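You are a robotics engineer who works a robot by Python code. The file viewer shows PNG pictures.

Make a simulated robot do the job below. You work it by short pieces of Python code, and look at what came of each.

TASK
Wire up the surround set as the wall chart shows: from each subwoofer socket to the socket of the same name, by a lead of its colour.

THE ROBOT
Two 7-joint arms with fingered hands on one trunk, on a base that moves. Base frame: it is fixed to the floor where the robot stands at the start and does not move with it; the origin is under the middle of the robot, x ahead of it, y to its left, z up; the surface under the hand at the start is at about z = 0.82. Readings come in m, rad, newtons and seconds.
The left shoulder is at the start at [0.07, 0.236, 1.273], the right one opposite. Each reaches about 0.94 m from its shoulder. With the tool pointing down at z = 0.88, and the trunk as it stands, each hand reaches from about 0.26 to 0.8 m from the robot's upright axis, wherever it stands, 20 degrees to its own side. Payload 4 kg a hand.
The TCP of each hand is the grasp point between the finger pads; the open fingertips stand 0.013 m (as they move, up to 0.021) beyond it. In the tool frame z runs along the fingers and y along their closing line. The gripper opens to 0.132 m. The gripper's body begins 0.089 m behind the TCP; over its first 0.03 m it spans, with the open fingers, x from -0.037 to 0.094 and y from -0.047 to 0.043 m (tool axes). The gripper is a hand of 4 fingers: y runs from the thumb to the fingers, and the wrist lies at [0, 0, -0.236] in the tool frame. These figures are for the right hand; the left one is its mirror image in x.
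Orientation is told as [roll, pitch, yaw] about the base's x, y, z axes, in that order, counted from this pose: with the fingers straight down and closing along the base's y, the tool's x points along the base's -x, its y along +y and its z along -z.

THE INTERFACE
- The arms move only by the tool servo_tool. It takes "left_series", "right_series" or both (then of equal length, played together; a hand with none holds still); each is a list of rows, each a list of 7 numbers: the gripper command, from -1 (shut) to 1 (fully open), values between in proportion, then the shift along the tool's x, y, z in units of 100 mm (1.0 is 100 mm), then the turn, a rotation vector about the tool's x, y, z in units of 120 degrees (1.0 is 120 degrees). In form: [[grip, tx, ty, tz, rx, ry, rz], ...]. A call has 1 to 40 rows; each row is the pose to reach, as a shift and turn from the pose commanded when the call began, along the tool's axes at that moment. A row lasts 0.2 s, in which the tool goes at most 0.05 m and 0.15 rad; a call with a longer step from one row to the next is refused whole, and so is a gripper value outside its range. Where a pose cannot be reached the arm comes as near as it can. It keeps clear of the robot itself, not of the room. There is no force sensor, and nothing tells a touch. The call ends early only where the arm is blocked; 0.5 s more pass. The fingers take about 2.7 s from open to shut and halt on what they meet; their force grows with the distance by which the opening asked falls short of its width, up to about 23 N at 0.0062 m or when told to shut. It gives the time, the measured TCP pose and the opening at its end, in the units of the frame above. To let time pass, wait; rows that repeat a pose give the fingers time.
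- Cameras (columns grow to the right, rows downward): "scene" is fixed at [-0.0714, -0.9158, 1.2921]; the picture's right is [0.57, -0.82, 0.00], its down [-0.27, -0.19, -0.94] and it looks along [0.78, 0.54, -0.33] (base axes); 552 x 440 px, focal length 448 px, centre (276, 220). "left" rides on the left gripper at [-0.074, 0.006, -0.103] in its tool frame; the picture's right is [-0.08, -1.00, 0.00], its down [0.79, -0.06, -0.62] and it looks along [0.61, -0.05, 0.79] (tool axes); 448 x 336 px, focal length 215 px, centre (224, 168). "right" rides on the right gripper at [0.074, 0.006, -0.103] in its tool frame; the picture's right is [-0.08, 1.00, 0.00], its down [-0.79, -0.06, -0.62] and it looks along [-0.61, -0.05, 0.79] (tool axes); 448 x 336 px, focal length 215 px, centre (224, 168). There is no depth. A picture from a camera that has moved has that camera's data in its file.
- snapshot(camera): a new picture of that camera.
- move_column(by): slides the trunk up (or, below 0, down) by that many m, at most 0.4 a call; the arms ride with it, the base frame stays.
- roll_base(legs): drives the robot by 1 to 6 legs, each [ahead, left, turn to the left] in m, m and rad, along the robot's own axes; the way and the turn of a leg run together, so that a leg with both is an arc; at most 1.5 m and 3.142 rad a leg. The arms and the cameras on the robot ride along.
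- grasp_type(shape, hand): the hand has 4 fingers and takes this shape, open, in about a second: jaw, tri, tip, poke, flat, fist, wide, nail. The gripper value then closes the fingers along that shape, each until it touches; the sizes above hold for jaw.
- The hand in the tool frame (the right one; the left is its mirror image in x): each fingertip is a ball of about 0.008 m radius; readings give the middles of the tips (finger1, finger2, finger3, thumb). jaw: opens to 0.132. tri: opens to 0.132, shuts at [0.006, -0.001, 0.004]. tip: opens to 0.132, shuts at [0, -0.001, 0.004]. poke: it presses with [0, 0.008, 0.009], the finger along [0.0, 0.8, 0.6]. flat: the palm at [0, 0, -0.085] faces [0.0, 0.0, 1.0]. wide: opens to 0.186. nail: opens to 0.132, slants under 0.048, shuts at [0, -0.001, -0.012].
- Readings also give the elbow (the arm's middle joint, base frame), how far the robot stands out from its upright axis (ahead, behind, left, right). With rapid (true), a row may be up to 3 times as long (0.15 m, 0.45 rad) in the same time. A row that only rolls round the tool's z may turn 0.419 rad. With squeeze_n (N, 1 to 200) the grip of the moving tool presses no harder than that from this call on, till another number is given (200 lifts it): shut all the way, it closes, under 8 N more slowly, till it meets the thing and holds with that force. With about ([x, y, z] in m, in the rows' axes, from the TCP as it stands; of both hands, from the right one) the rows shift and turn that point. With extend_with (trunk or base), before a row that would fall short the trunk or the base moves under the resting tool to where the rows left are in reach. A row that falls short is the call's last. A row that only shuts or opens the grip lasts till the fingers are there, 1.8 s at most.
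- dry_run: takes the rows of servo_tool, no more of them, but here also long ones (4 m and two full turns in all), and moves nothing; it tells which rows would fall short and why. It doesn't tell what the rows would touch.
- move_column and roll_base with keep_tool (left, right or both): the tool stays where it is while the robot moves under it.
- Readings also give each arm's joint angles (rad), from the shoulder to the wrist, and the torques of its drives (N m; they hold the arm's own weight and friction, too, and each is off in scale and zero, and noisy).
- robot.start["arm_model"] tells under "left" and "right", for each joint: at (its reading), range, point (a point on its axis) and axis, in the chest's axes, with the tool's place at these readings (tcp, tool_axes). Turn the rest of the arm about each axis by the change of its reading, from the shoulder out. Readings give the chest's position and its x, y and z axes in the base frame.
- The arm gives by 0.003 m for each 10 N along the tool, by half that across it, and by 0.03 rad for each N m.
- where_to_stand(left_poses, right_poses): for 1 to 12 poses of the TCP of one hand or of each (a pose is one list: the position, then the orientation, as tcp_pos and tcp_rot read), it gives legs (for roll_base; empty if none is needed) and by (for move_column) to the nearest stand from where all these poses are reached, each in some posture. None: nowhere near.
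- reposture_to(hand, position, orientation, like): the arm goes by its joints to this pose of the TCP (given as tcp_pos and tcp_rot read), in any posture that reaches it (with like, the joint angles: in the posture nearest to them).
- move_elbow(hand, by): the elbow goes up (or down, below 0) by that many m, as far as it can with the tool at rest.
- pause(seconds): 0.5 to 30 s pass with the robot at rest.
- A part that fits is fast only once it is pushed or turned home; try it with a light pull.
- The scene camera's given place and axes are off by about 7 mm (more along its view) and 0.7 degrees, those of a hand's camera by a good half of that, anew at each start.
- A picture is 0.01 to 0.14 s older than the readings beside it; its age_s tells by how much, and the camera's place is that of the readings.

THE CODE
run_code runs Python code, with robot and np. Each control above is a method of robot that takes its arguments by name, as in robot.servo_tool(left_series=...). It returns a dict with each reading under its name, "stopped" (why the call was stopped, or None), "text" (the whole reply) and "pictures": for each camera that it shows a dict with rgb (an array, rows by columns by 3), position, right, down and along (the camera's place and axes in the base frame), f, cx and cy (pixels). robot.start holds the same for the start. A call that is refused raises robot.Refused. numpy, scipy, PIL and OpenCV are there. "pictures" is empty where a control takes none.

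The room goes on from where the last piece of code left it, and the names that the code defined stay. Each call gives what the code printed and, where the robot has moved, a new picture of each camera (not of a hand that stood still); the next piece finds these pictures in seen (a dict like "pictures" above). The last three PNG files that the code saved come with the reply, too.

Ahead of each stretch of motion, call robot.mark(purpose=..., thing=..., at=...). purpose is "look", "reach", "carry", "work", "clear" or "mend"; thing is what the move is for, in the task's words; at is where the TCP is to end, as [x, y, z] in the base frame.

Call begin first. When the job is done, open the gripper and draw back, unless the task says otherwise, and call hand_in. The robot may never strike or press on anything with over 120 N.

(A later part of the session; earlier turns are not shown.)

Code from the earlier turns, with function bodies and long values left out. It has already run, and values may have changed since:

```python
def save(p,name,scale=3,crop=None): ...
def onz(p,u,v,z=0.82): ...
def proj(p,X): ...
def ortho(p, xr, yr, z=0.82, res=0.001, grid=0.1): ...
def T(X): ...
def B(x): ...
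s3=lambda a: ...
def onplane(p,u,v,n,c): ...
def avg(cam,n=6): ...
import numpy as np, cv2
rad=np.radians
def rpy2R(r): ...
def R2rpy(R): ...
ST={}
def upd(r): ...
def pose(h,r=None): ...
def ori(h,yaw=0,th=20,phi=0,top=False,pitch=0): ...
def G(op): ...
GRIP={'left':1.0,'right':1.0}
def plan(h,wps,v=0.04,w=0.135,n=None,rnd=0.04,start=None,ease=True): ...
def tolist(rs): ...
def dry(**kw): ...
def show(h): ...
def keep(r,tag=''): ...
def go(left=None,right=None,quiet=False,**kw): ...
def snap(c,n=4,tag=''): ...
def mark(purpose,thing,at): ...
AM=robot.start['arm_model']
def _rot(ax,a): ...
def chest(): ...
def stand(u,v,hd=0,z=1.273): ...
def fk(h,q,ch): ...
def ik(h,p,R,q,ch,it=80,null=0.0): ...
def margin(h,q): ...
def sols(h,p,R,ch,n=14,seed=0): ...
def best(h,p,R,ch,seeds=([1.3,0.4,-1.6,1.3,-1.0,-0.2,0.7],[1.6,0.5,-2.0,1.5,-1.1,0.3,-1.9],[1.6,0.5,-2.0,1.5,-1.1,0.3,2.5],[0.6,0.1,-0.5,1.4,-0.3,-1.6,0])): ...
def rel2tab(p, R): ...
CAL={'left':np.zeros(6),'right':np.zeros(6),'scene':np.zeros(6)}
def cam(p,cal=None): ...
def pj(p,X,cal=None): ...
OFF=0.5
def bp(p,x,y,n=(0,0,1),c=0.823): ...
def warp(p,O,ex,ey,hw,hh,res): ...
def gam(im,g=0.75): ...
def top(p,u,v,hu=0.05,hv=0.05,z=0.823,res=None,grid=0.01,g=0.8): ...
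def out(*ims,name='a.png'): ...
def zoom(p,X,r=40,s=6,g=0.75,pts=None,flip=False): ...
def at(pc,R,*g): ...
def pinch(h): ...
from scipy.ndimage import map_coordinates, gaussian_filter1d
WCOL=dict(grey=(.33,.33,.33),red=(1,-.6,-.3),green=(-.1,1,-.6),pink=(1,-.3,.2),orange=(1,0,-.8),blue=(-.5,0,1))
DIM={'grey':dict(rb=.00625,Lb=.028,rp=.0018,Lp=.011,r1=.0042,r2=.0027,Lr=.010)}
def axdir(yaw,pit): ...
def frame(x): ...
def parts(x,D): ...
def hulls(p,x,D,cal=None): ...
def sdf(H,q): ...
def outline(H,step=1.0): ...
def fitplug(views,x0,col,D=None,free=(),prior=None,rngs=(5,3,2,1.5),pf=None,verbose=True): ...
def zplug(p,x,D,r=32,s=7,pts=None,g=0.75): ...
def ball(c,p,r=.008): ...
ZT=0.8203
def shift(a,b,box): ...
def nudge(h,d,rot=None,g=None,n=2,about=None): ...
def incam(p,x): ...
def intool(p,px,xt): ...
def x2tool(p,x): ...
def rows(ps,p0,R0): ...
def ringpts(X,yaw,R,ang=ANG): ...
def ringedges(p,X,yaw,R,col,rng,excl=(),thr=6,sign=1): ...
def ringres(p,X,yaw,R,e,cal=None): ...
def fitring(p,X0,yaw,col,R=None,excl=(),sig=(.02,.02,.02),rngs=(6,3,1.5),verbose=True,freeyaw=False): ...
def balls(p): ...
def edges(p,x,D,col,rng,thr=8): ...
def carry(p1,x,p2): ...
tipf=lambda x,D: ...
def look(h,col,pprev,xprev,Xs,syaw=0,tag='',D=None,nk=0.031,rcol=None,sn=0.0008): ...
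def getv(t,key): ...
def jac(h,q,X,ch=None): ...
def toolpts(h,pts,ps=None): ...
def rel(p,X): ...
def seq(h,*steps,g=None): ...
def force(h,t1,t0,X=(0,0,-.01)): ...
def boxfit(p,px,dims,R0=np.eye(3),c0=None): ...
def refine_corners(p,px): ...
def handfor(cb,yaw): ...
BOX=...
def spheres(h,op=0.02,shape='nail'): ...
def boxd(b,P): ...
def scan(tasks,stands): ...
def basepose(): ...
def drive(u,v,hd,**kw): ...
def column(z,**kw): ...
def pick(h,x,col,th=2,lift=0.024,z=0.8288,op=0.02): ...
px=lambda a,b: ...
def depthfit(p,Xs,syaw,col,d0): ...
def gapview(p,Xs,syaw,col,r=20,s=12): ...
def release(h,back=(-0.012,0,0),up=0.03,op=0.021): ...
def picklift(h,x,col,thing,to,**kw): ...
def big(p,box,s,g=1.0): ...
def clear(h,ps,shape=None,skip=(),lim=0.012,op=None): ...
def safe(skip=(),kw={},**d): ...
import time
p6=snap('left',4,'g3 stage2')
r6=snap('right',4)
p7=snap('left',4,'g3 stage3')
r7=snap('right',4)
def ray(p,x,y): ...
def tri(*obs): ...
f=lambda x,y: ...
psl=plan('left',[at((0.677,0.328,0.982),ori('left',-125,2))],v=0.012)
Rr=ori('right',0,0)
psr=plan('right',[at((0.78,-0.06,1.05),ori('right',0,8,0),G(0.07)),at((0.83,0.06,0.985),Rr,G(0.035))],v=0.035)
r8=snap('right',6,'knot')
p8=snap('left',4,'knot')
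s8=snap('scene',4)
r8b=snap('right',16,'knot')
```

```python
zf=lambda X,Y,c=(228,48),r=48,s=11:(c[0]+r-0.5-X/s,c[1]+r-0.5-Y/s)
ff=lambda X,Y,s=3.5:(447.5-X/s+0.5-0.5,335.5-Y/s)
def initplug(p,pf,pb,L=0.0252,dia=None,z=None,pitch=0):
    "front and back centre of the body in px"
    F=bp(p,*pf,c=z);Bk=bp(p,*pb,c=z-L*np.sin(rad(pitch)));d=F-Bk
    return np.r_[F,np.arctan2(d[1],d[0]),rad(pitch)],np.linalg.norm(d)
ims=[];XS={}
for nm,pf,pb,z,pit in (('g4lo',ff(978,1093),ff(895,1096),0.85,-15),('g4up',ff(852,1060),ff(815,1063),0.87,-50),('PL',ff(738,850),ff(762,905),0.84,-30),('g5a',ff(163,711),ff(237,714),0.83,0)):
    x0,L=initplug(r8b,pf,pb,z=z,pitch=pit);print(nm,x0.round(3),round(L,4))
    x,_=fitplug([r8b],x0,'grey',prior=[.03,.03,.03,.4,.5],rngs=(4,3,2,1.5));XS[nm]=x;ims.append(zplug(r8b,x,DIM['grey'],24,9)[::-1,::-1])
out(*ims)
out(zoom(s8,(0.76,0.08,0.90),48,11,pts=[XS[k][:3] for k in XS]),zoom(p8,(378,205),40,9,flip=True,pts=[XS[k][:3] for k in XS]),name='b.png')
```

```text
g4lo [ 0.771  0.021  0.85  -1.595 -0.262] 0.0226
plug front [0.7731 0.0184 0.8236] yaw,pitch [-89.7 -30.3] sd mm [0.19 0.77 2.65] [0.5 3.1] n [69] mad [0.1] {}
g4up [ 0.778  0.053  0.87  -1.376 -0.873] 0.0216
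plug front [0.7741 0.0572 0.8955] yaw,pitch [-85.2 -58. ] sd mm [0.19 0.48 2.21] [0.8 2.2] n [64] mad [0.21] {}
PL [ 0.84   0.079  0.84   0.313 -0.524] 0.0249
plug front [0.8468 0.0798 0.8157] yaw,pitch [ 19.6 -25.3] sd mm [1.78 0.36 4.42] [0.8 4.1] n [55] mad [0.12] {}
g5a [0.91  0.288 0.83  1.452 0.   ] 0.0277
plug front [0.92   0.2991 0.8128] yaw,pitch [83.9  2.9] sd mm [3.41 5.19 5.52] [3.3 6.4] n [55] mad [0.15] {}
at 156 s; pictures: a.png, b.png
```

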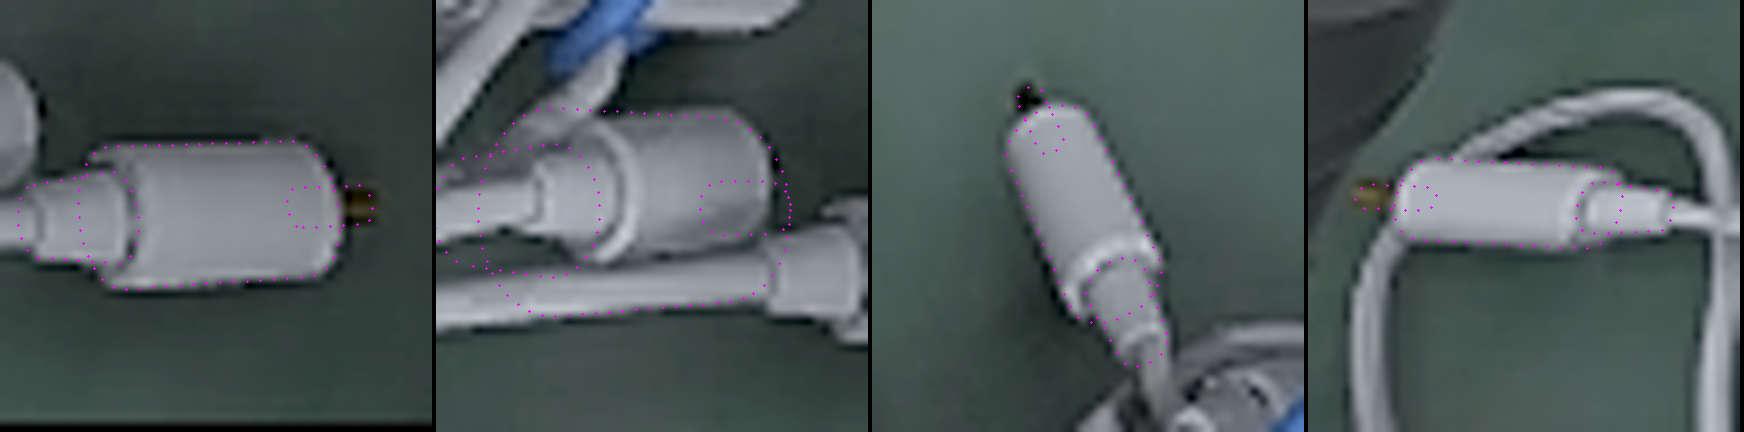

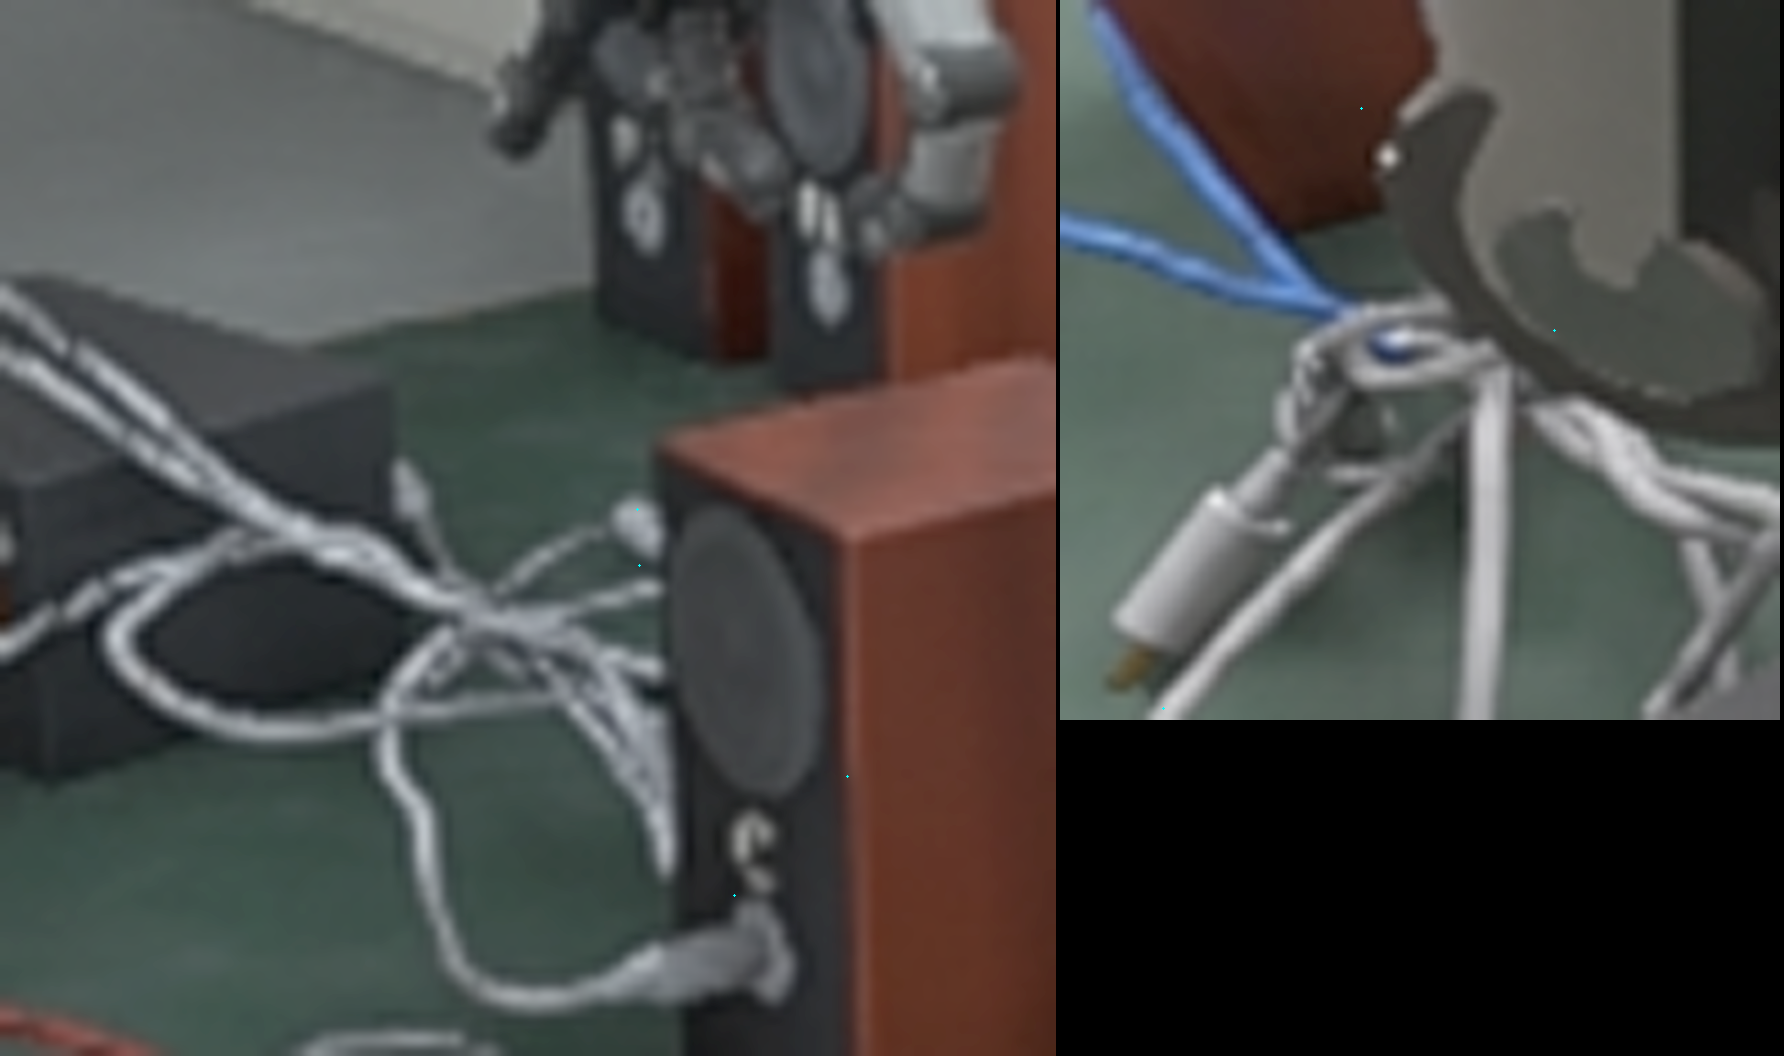

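```python
out(top(p8,0.73,0.29,0.11,0.13,z=0.895,res=0.0004,grid=0.02),top(p7,0.73,0.29,0.11,0.13,z=0.895,res=0.0004,grid=0.02),top(p6,0.73,0.29,0.11,0.13,z=0.895,res=0.0004,grid=0.02))
print(bp(s8,120,248,c=0.827))
X=tri((p8,191.5,75.5),(p7,214.5,72.5))
out(zoom(p8,(200,85),25,14),zoom(p7,(220,82),25,14),zoom(p6,(285,110),35,10),name='b.png')
```

```text
[0.5593 0.2279 0.827 ]
tri [0.6693 0.3757 0.9007] [array([-1.3, -9.8]), array([0.9, 9. ])]
at 156 s; pictures: a.png
```

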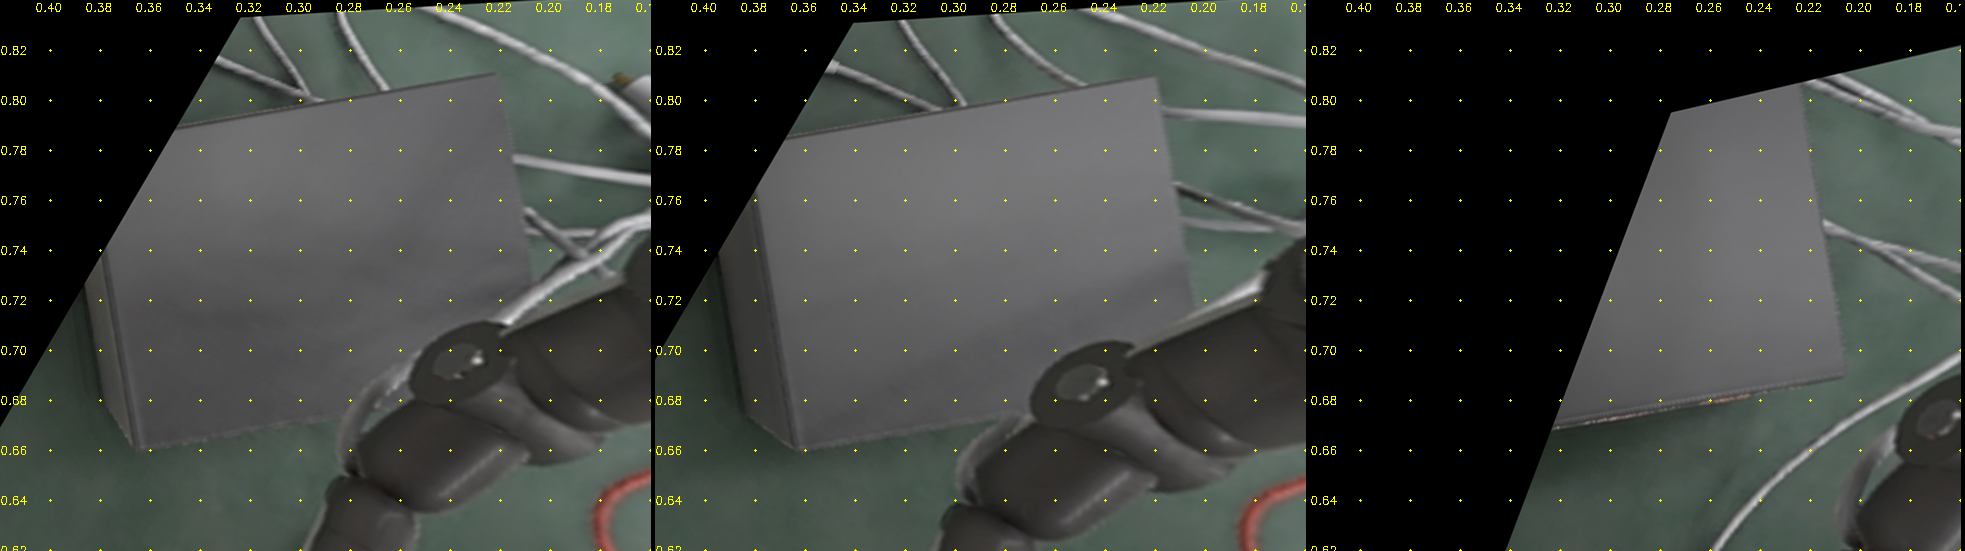

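```python
BOX['player']=(0.736,0.294,0.122,0.16,0.075,10)
Rl=ori('left',-125,2)
mark('mend','snagged grey lead, laid down again',(0.71,0.315,0.90))
psl=plan('left',[at((0.705,0.318,0.913),Rl)],v=0.02)
psl+=[(psl[-1][0],Rl,G(0.022))]
psr=plan('right',[at((0.775,0.075,0.995),ori('right',0,0),G(0.035))],v=0.02)
r=safe(left=psl,right=psr,kw=dict(quiet=True));time.sleep(.6)
mark('clear','grey lead',(0.70,0.33,0.97))
r=safe(left=plan('left',[at((0.70,0.325,0.985),ori('left',-110,2))],v=0.03),kw=dict(quiet=True));time.sleep(.5)
r9=snap('right',8,'heap');p9=snap('left',4,'heap');s9=snap('scene',4)
out(top(r9,0.82,0.13,0.14,0.2,z=0.826,res=0.0003,grid=0.05))
out(zoom(s9,(0.76,0.10,0.88),60,8),name='b.png')
```

```text
left 7 rows; near: player-tip 9mm@5
right 5 rows; near: 
left 4 rows; near:
at 161 s; pictures: scene, right, left, a.png, b.png
```

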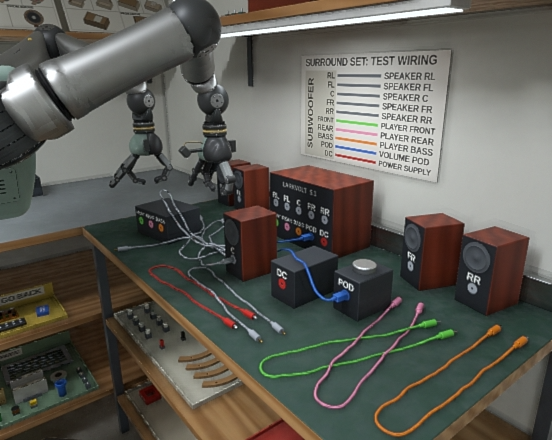

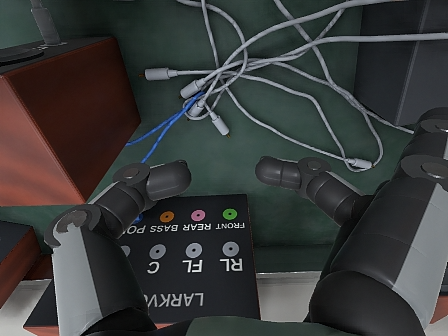

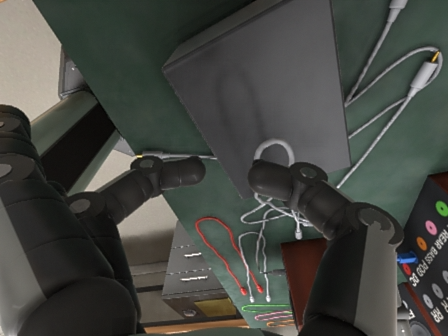

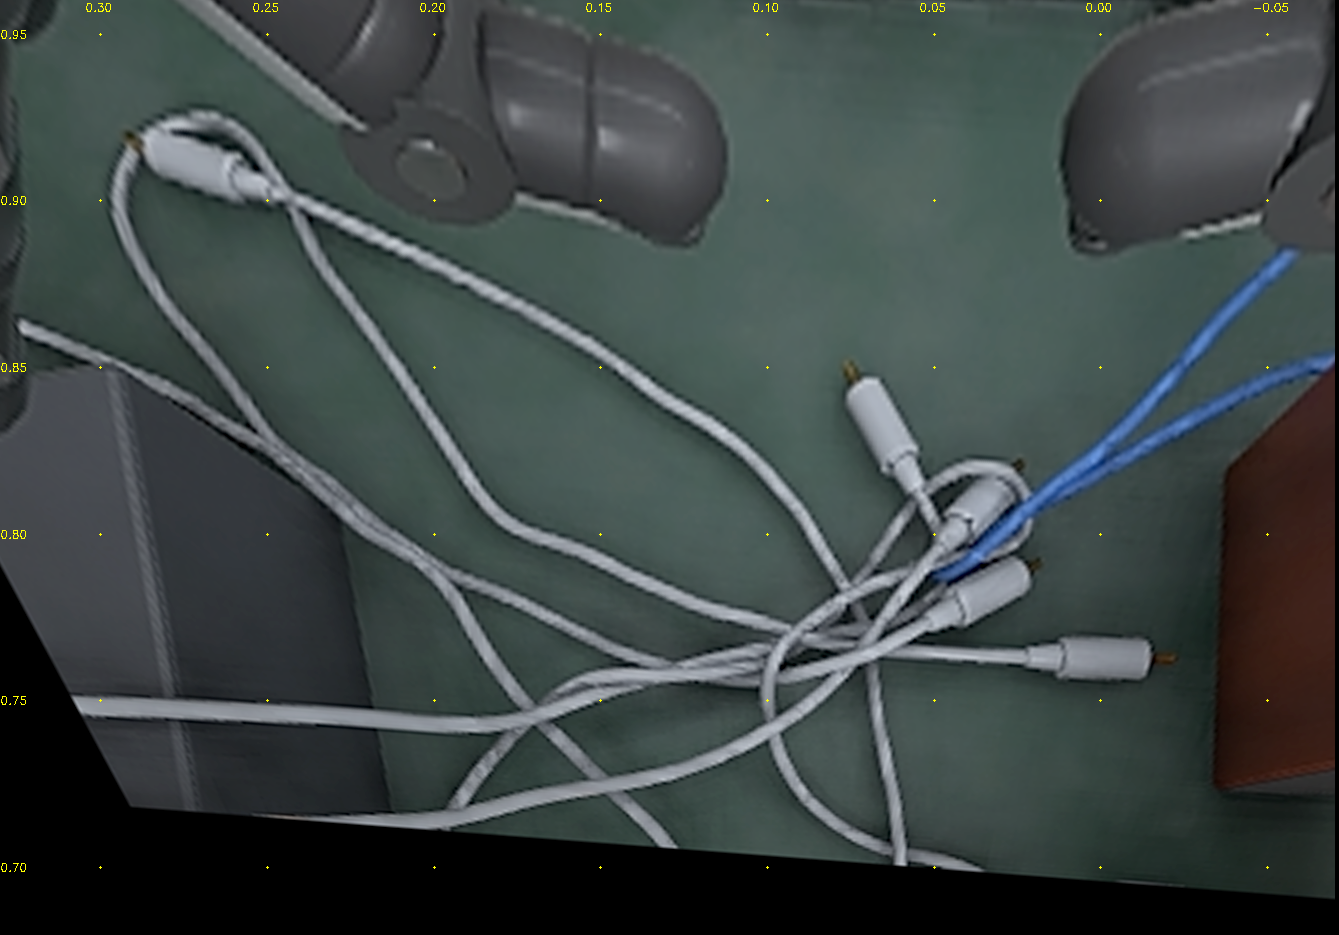

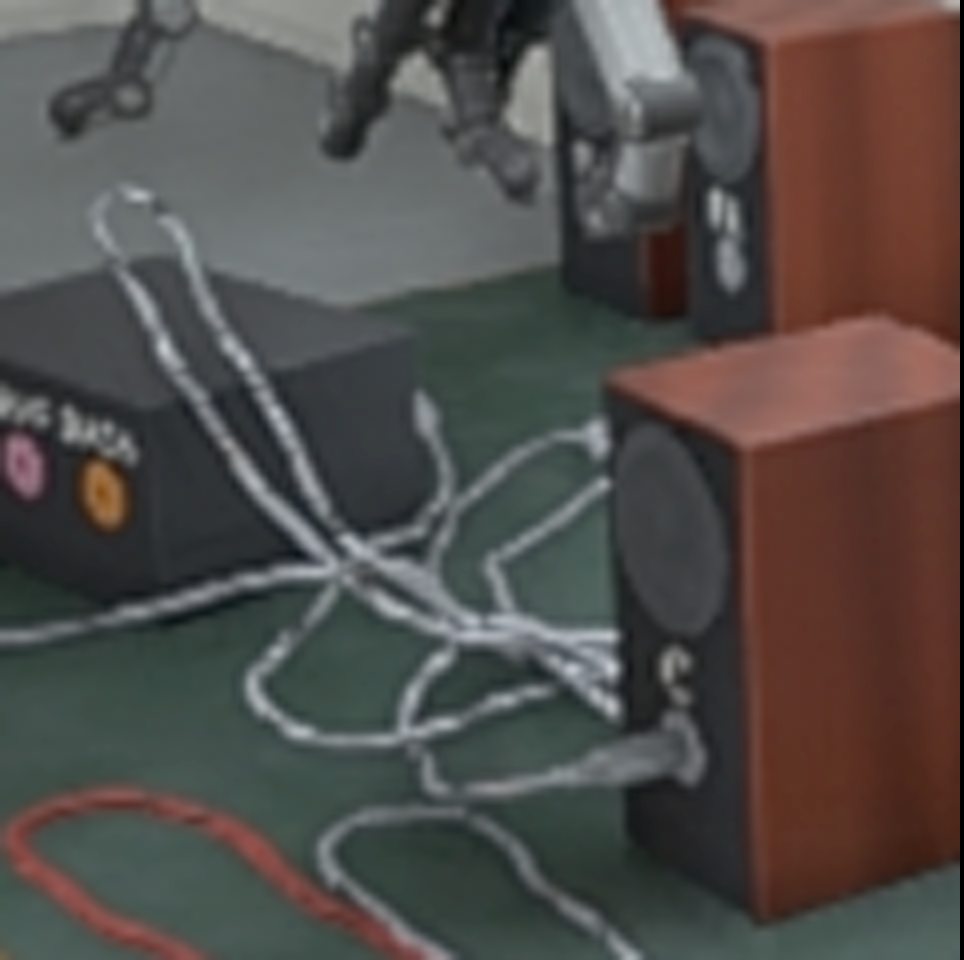

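```python
print(CAL)
def zpx(p,X,r,s,pts):
    c=pj(p,X);x0,y0=int(c[0]-r),int(c[1]-r);return np.array([(x0+(a+.5)/s-.5,y0+(b+.5)/s-.5) for a,b in pts])
def curve3(pa,pxa,pb,pxb,zs=np.arange(0.82,0.97,0.0005)):
    t=np.linspace(0,len(pxb)-1,400);C=np.stack([np.interp(t,np.arange(len(pxb)),pxb[:,i]) for i in (0,1)],1);o=[]
    for q in pxa:
        P=np.array([bp(pa,*q,c=z) for z in zs]);d=np.linalg.norm(pj(pb,P)[:,None]-C[None],axis=2).min(1);o.append(P[d.argmin()]);print(o[-1].round(4),round(d.min(),2))
    return np.array(o)
def tpx(p,u,v,hu,hv,z,res,pts): return np.array([pj(p,(u+hu-b*res,v+hv-a*res,z)) for a,b in pts])
A=tpx(r9,0.82,0.13,0.14,0.2,0.826,0.0003,[(860,655),(800,715),(740,750),(660,775),(560,793),(450,820)])
Bc=zpx(s9,(0.76,0.10,0.88),60,8,[(130,290),(200,420),(270,510),(340,575),(400,610),(470,635),(540,645),(600,680)])
g3R=curve3(r9,A,s9,Bc)
out(zoom(r9,(215,80),50,10,flip=True,g=.9))
```

```text
{'left': array([0., 0., 0., 0., 0., 0.]), 'right': array([0., 0., 0., 0., 0., 0.]), 'scene': array([0., 0., 0., 0., 0., 0.])}
[0.7628 0.0721 0.829 ] 0.07
[0.7443 0.0897 0.833 ] 0.02
[0.7336 0.1068 0.837 ] 0.04
[0.7259 0.1288 0.842 ] 0.06
[0.7202 0.1545 0.85  ] 0.03
[0.7121 0.1775 0.8655] 0.08
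at 161 s; pictures: a.png
```

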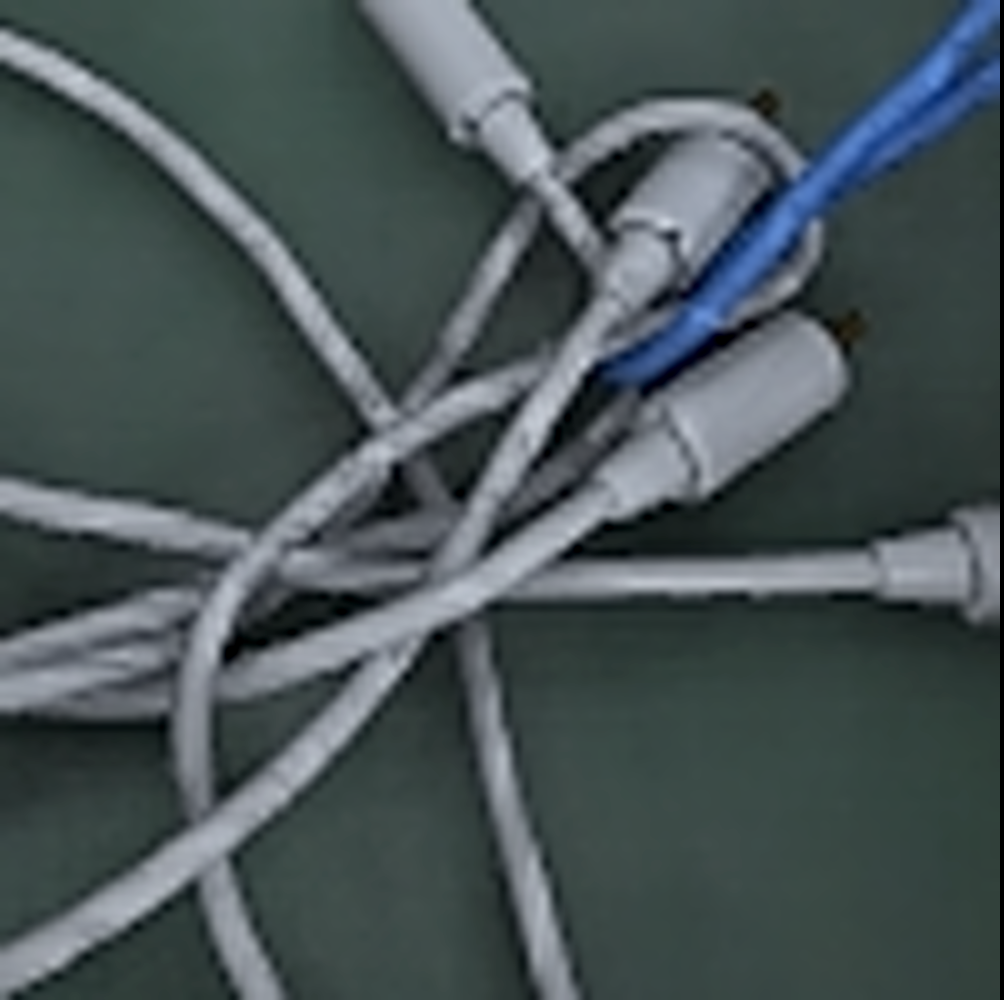

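```python
Rr=ori('right',-70,2)
gp=np.array([0.729,0.121,0.878])
mark('mend','grey lead, plug caught in a loop',(0.729,0.121,0.837))
psr=plan('right',[at((0.74,0.11,0.95),ori('right',-55,2),G(0.02)),at(gp,Rr,G(0.018))],v=0.03)
psl=plan('left',[at((0.72,0.40,1.0),ori('left',-70,2))],n=len(psr))
r=safe(right=psr,left=psl);time.sleep(.5);r10=snap('right',8,'over g3R')
out(cv2.resize(gam(r10['rgb'],.8),None,fx=3,fy=3,interpolation=cv2.INTER_CUBIC)[::-1,::-1])
```

```text
right 12 rows; near: 
left 12 rows; near: 
t 164.2 rows 12 err mm [-0.4 -1.2 -0.5] deg [-0.02  0.05 -0.07]
left tcp [0.7174 0.3975 0.9873] z [ 0.011 -0.033 -0.999] y [-0.94  -0.341  0.001] open 0.0221 q [ 2.22  0.8  -2.15  1.98 -1.28  0.37 -0.11] elbow [0.51 0.61 1.35]
t 164.2 rows 12 err mm [-0.9  0.7  1.9] deg [0.16 0.06 0.08]
right tcp [0.7306 0.1221 0.8677] z [ 0.011 -0.03  -0.999] y [ 0.939  0.343 -0.   ] open 0.0182 q [ 1.81  0.17 -1.98  1.65 -1.21  0.19  2.69] elbow [ 0.63 -0.12  1.28]
at 164 s; pictures: scene, right, left, a.png
```

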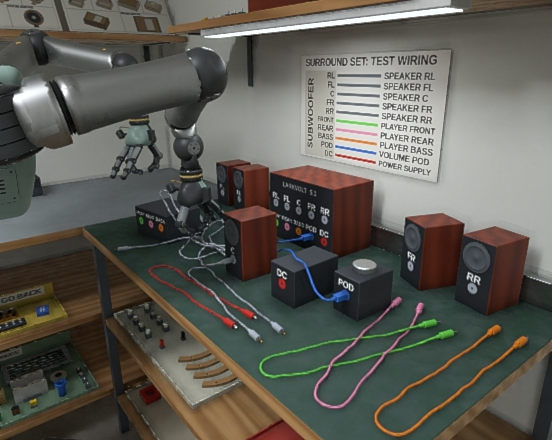

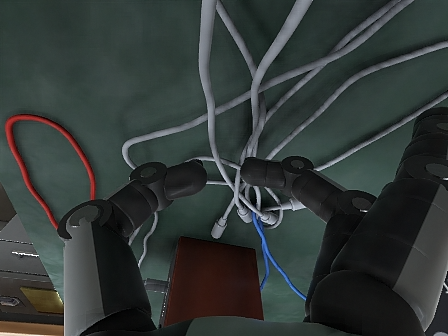

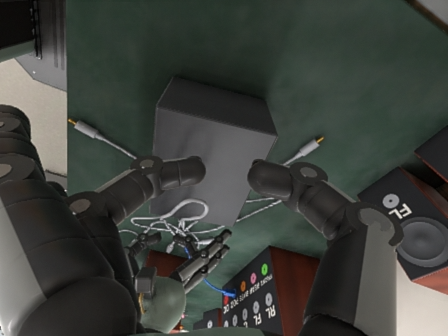

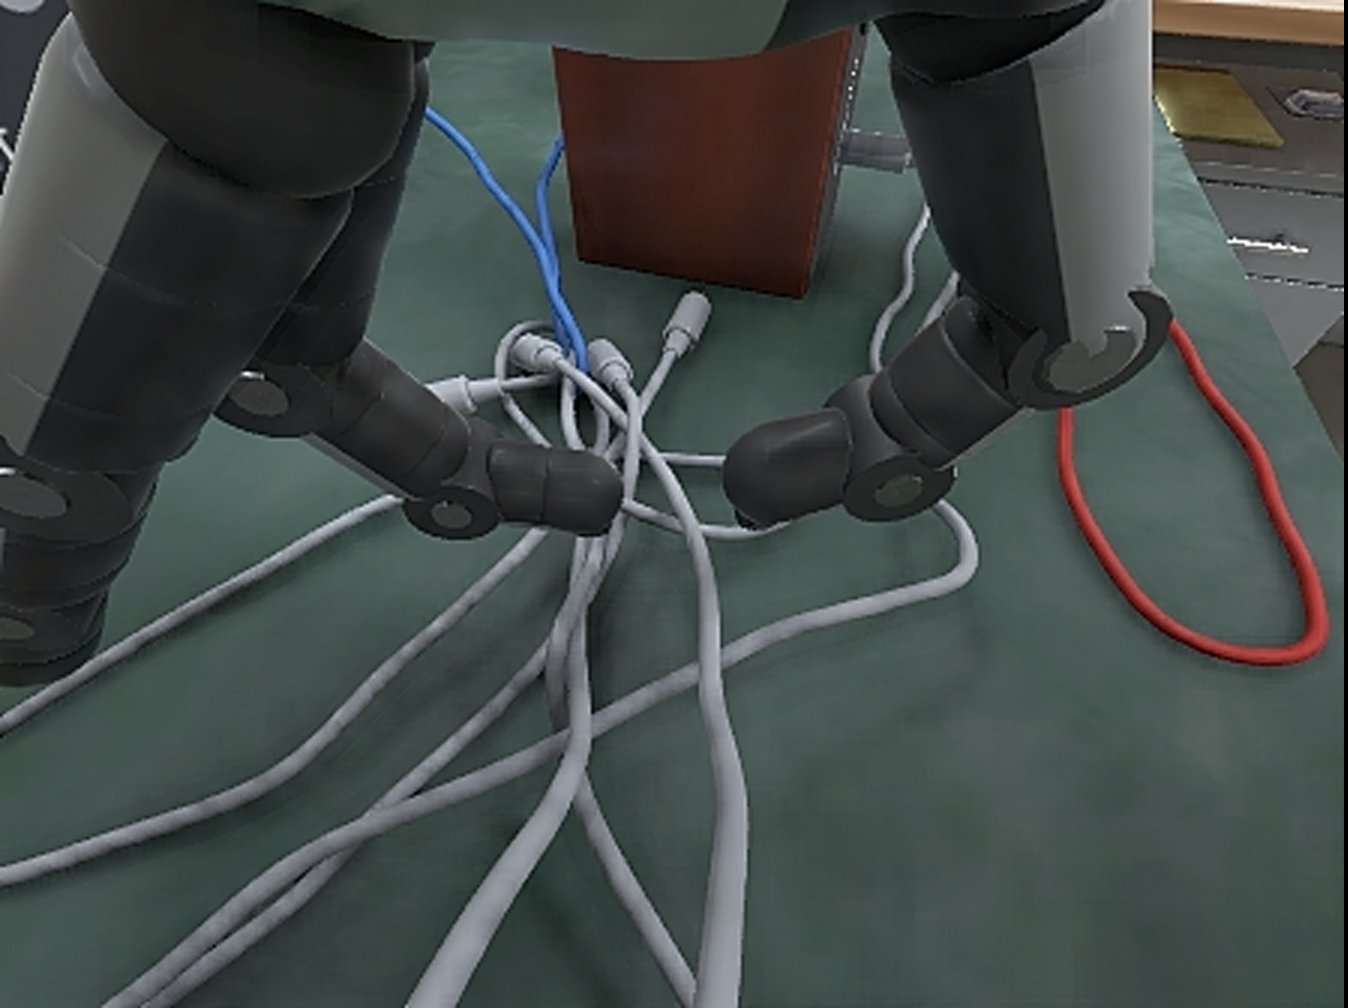

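```python
fl=lambda pts,s=3:np.array([(447.5-(a+.5)/s+.0,335.5-(b+.5)/s) for a,b in pts])
B10=fl([(563,362),(610,408),(650,450),(683,510),(703,570),(710,640),(712,710),(732,790),(730,870),(718,1000)])
g3R=curve3(r9,A,r10,B10)
print(AM['right']['Rg'])
```

```text
[0.7593 0.0726 0.8435] 0.03
[0.7425 0.0894 0.8435] 0.09
[0.7322 0.1057 0.8475] 0.2
[0.7241 0.1254 0.8595] 0.08
[0.7183 0.1469 0.874 ] 0.03
[0.7112 0.1694 0.884 ] 0.07
[[-1.1519  2.9671]
 [-0.4014  2.5656]
 [-2.5656  2.5656]
 [ 0.0349  2.5133]
 [-1.4661  1.4661]
 [-2.0071  2.0071]
 [-3.002   3.002 ]]
at 164 s; pictures: none, as the robot has not moved
```

```python
def cordwidth(p,q,t,col='grey',rng=7,L=3):
    t=np.array(t,float);t/=np.linalg.norm(t);n=np.array([t[1],-t[0]]);I=p['rgb'].astype(float)@np.array(WCOL[col]);ts=np.arange(-rng,rng+.01,.1);ws=[];cs=[]
    for k in np.arange(-L,L+.1,1):
        S=np.array(q)+k*t+ts[:,None]*n;g=gaussian_filter1d(map_coordinates(I,[S[:,1],S[:,0]],order=1),5,order=1,mode='nearest')
        a,b=ts[g.argmax()],ts[g.argmin()];ws.append(b-a);cs.append((a+b)/2)
    c=np.array(q)+np.median(cs)*n;w=np.median(ws)
    o,d1=ray(p,*(c+n*w/2));o,d2=ray(p,*(c-n*w/2));o,d0=ray(p,*c);o,dt=ray(p,*(c+t));nn=np.cross(d0,dt);nn/=np.linalg.norm(nn)
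    return c,abs((d1-d2)@nn),o,d0
for q,t in (((330,530),(2,-1)),((130,652),(2,-1)),((695,461),(1,0)),((640,900),(1,2)),((100,843),(3,-1))):
    c,w,o,d=cordwidth(r10,fl([q])[0],t);s=(0.8225-o[2])/d[2];print('on table',q,'dia mm %.2f'%(w*s*1e3),'px %.1f'%(w*215))
for i in range(2,8):
    c,w,o,d=cordwidth(r10,B10[i],B10[i+1]-B10[i-1]);print(i,[(o+d*D/w).round(4) for D in (.0040,.0044)],'px %.1f'%(w*215))
# scene camera bias from known points
for nm,X,q in (('C top FL',(0.726,-0.039,0.97),(608,380)),('player top FR',(0.690,0.205,0.895),(148,408)),('player top BR',(0.810,0.223,0.895),(412,330))):
    print(nm,(pj(s9,X)-zpx(s9,(0.76,0.10,0.88),60,8,[q])[0]).round(1))
```

```text
on table (330, 530) dia mm 2.77 px 2.9
on table (130, 652) dia mm 3.01 px 3.0
on table (695, 461) dia mm 2.71 px 2.9
on table (640, 900) dia mm 3.72 px 5.4
on table (100, 843) dia mm 3.00 px 3.4
2 [array([ 0.7792, -0.0085,  0.7487]), array([ 0.786 , -0.0291,  0.7267])] px 2.8
3 [array([0.7406, 0.0771, 0.817 ]), array([0.7436, 0.065 , 0.8018])] px 4.4
4 [array([0.7289, 0.0978, 0.8189]), array([0.7308, 0.0878, 0.8039])] px 4.8
5 [array([0.7199, 0.1362, 0.8522]), array([0.7209, 0.13  , 0.8406])] px 6.5
6 [array([0.7154, 0.1535, 0.8611]), array([0.7159, 0.1491, 0.8503])] px 7.4
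7 [array([0.7091, 0.1612, 0.8475]), array([0.709 , 0.1576, 0.8354])] px 6.8
C top FL [ 1.1 -3.9]
player top FR [ 1.  -0.3]
player top BR [ 3.1 -0.2]
at 164 s; pictures: none, as the robot has not moved
```

```python
s10=snap('scene',12);pp,RR=pose('right');tips=pp+np.array(ST['right_fingertips'])@RR.T;print(tips)
pts=list(tips)+[(0.7265,0.118,z) for z in (0.835,0.845,0.855)]
out(zoom(s10,(0.73,0.12,0.86),28,16,pts=pts),zoom(s9,(0.73,0.12,0.86),28,16,pts=pts))
```

```text
[[0.8186 0.1795 0.8786]
 [0.7464 0.1286 0.8789]
 [0.8345 0.1363 0.8795]
 [0.7133 0.1159 0.8799]]
at 164 s; pictures: a.png
```

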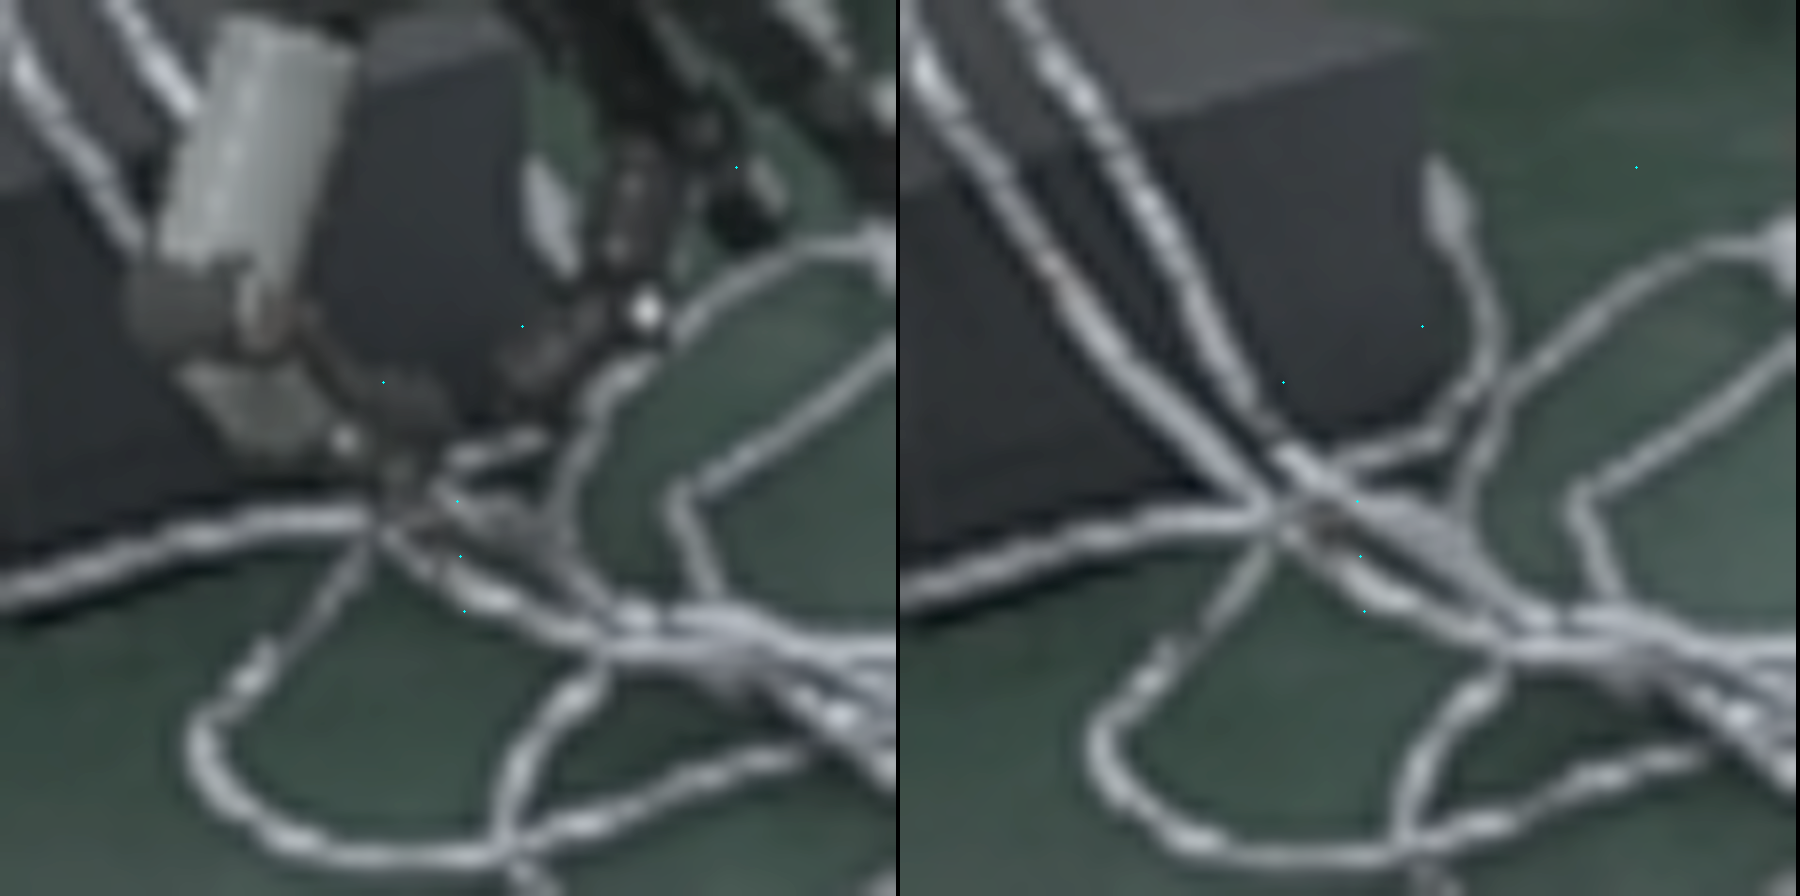

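```python
BOX['player']=(0.733,0.299,0.118,0.156,0.084,10)
gp=np.array([0.7275,0.118,0.8525])
ps=plan('right',[at(gp,Rr,G(0.018))],v=0.012);ps+=[(ps[-1][0],Rr,-1.0)]
r=safe(right=ps,kw=dict(squeeze_n=8));time.sleep(.7);r11=snap('right',4,'closed g3R')
print(ST['right_opening'],ST['right_fingertips'],pinch('right'))
out(zoom(r11,pinch('right'),70,7,flip=True))
```

```text
right 5 rows; near: 
t 166.9 rows 5 err mm [1.1 0.6 1.5] deg [0.16 0.06 0.08]
right tcp [0.7311 0.1191 0.8418] z [ 0.011 -0.03  -0.999] y [ 0.939  0.343 -0.   ] open 0.0 q [ 1.77  0.16 -2.02  1.64 -1.17  0.15  2.68] elbow [ 0.63 -0.12  1.27]
0.0 [[0.0233, 0.1023, -0.0117], [0.0002, 0.0052, -0.008], [-0.0234, 0.1018, -0.0118], [-0.0004, -0.0097, -0.0103]] [0.7287 0.1186 0.854 ]
at 167 s; pictures: scene, right, a.png
```

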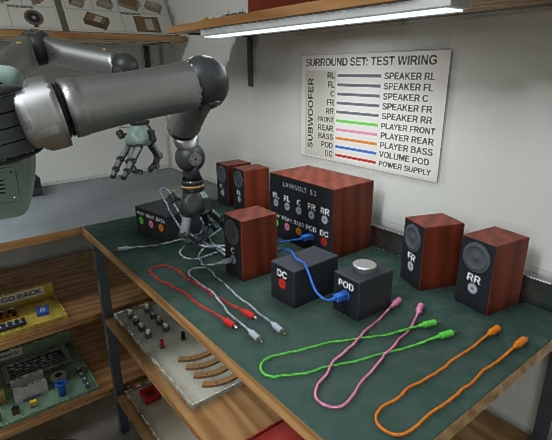

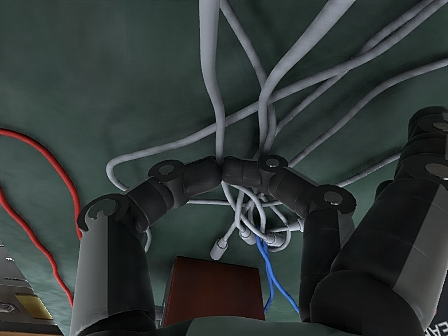

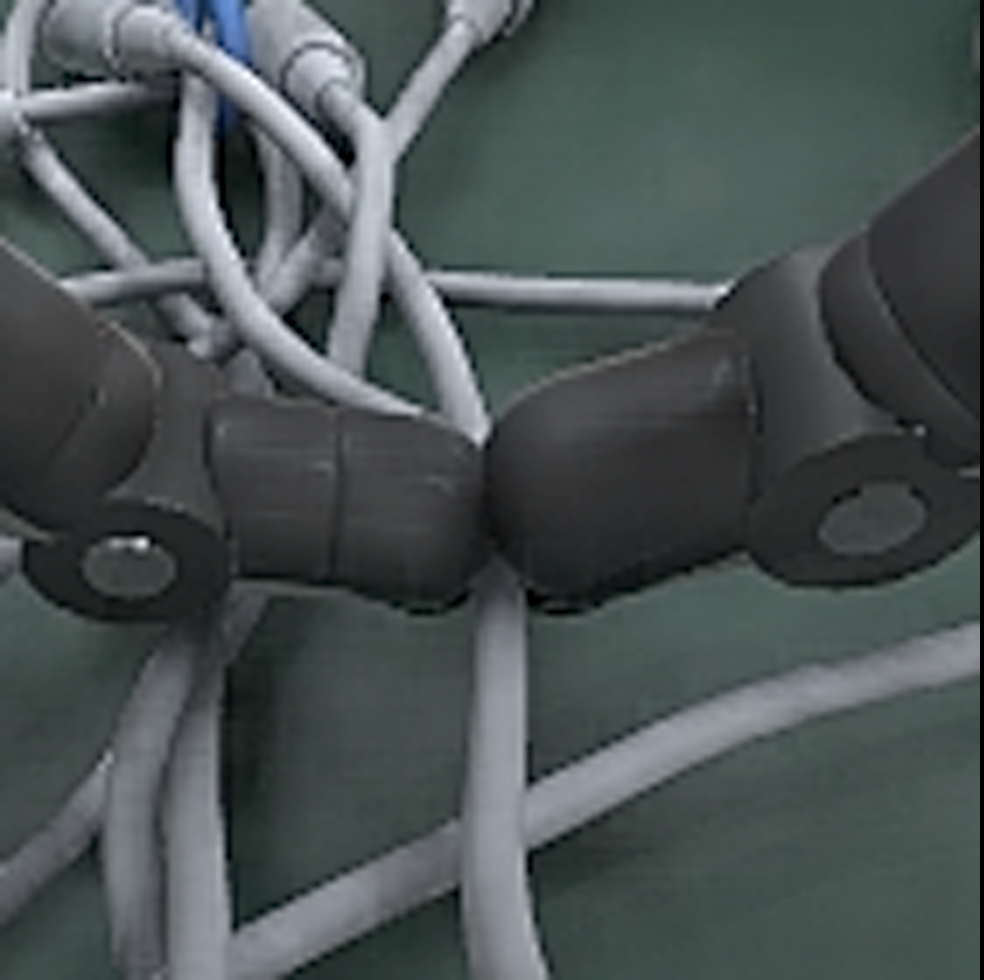

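```python
ps=plan('right',[at((0.716,0.140,0.872),Rr),at((0.708,0.155,0.925),Rr)],v=0.018)
r=safe(right=ps,kw=dict(squeeze_n=12));time.sleep(.5);r12=snap('right',6,'g3R lifted');s12=snap('scene',4)
print(ST['right_opening'],ST['right_fingertips'],pinch('right'))
out(zoom(r12,pinch('right'),100,5,flip=True),zoom(s12,(0.74,0.10,0.88),45,10))
```

```text
right 7 rows; near: 
t 168.9 rows 7 err mm [-0.8  0.2 -2.9] deg [-0.18 -0.19 -0.43]
right tcp [0.7097 0.1557 0.9099] z [ 0.015 -0.036 -0.999] y [0.942 0.335 0.002] open 0.0 q [ 1.88  0.11 -1.91  1.69 -1.26  0.25  2.79] elbow [ 0.63 -0.1   1.31]
0.0 [[0.0232, 0.0783, 0.0042], [0.0002, 0.0039, -0.0089], [-0.0232, 0.0772, 0.0043], [-0.0004, -0.0097, -0.0103]] [0.7072 0.1553 0.9221]
at 169 s; pictures: scene, right, a.png
```

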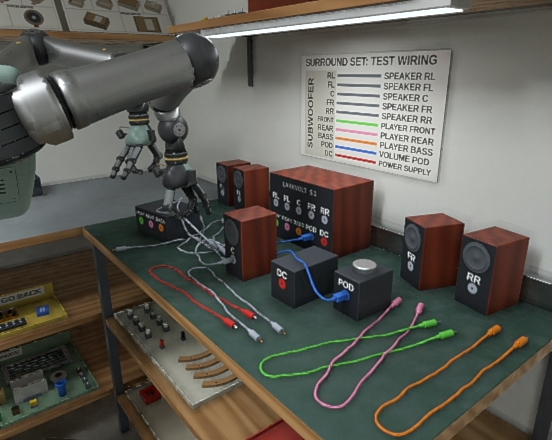

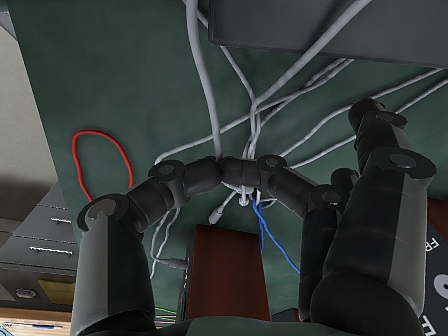

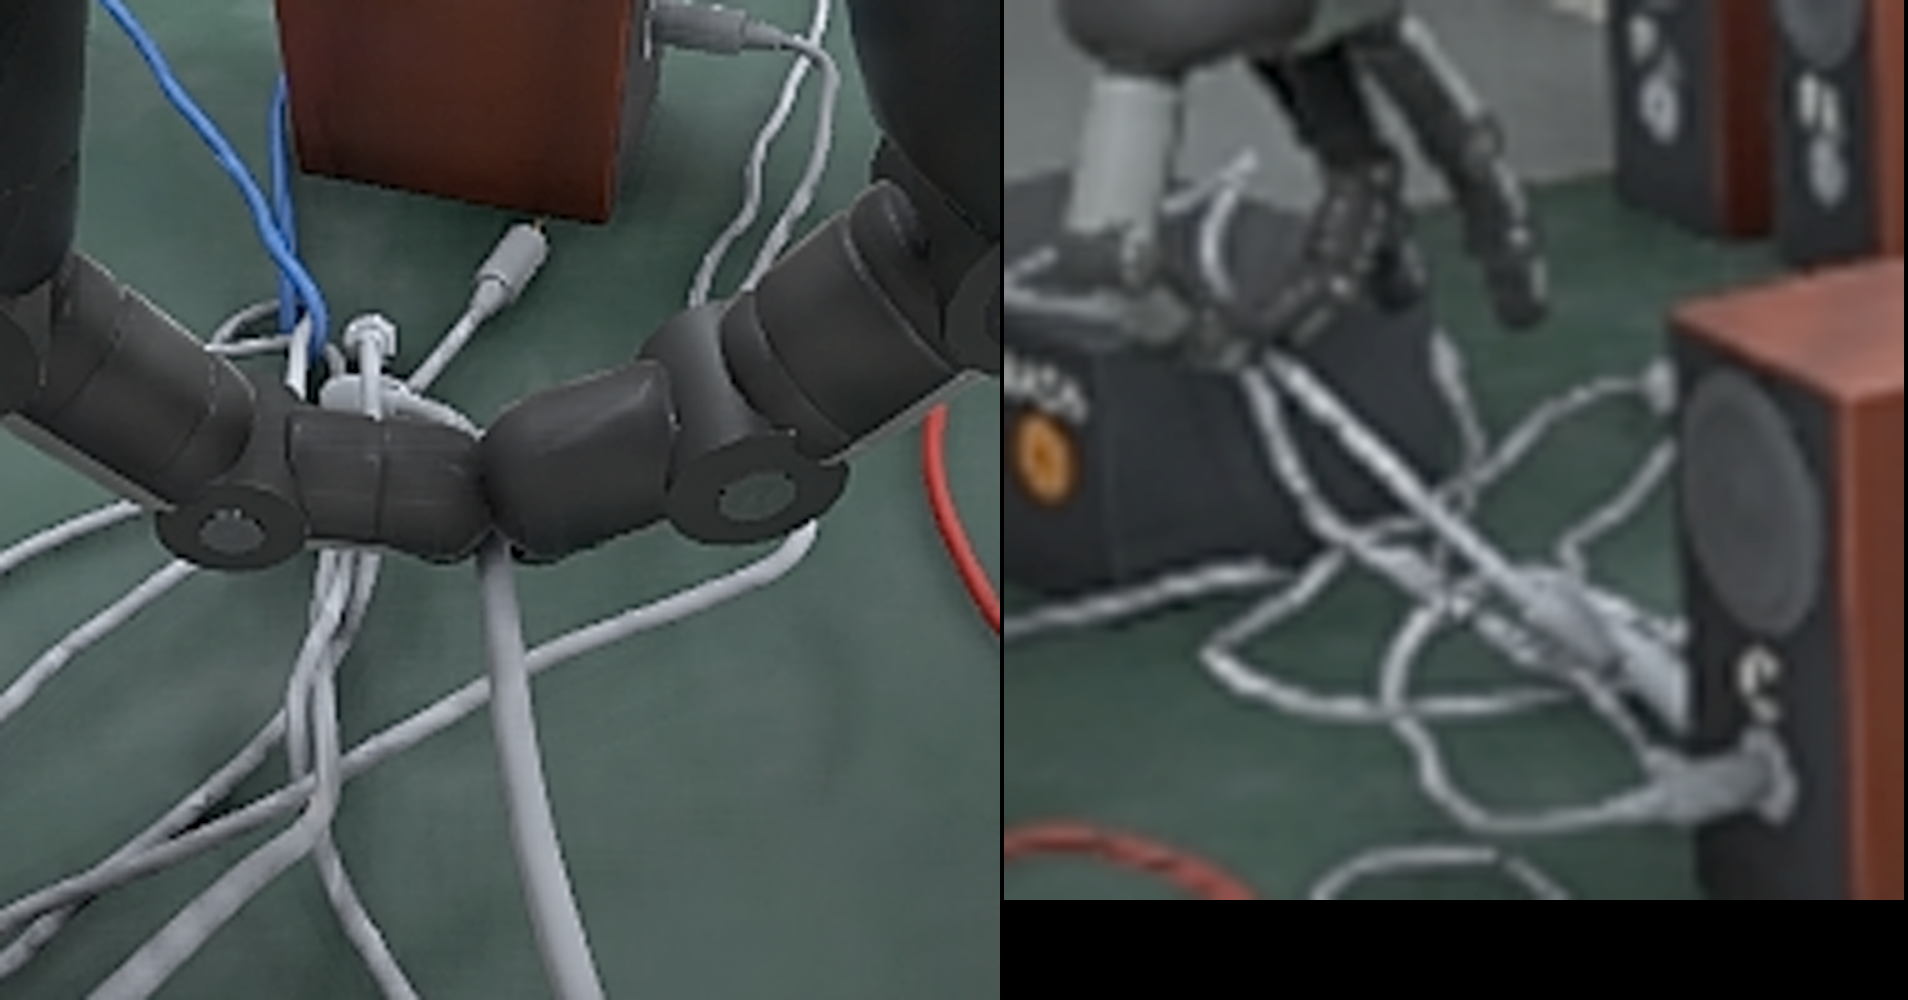

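```python
ps=plan('right',[at((0.698,0.158,0.972),ori('right',-66,2))],v=0.018)
r=safe(right=ps,kw=dict(quiet=True));time.sleep(.5);r13=snap('right',6,'g3R lifted');s13=snap('scene',4);p13=snap('left',4)
out(zoom(r13,pinch('right'),100,5,flip=True),zoom(s13,(0.74,0.10,0.90),50,9))
```

```text
right 5 rows; near:
at 174 s; pictures: scene, right, a.png
```

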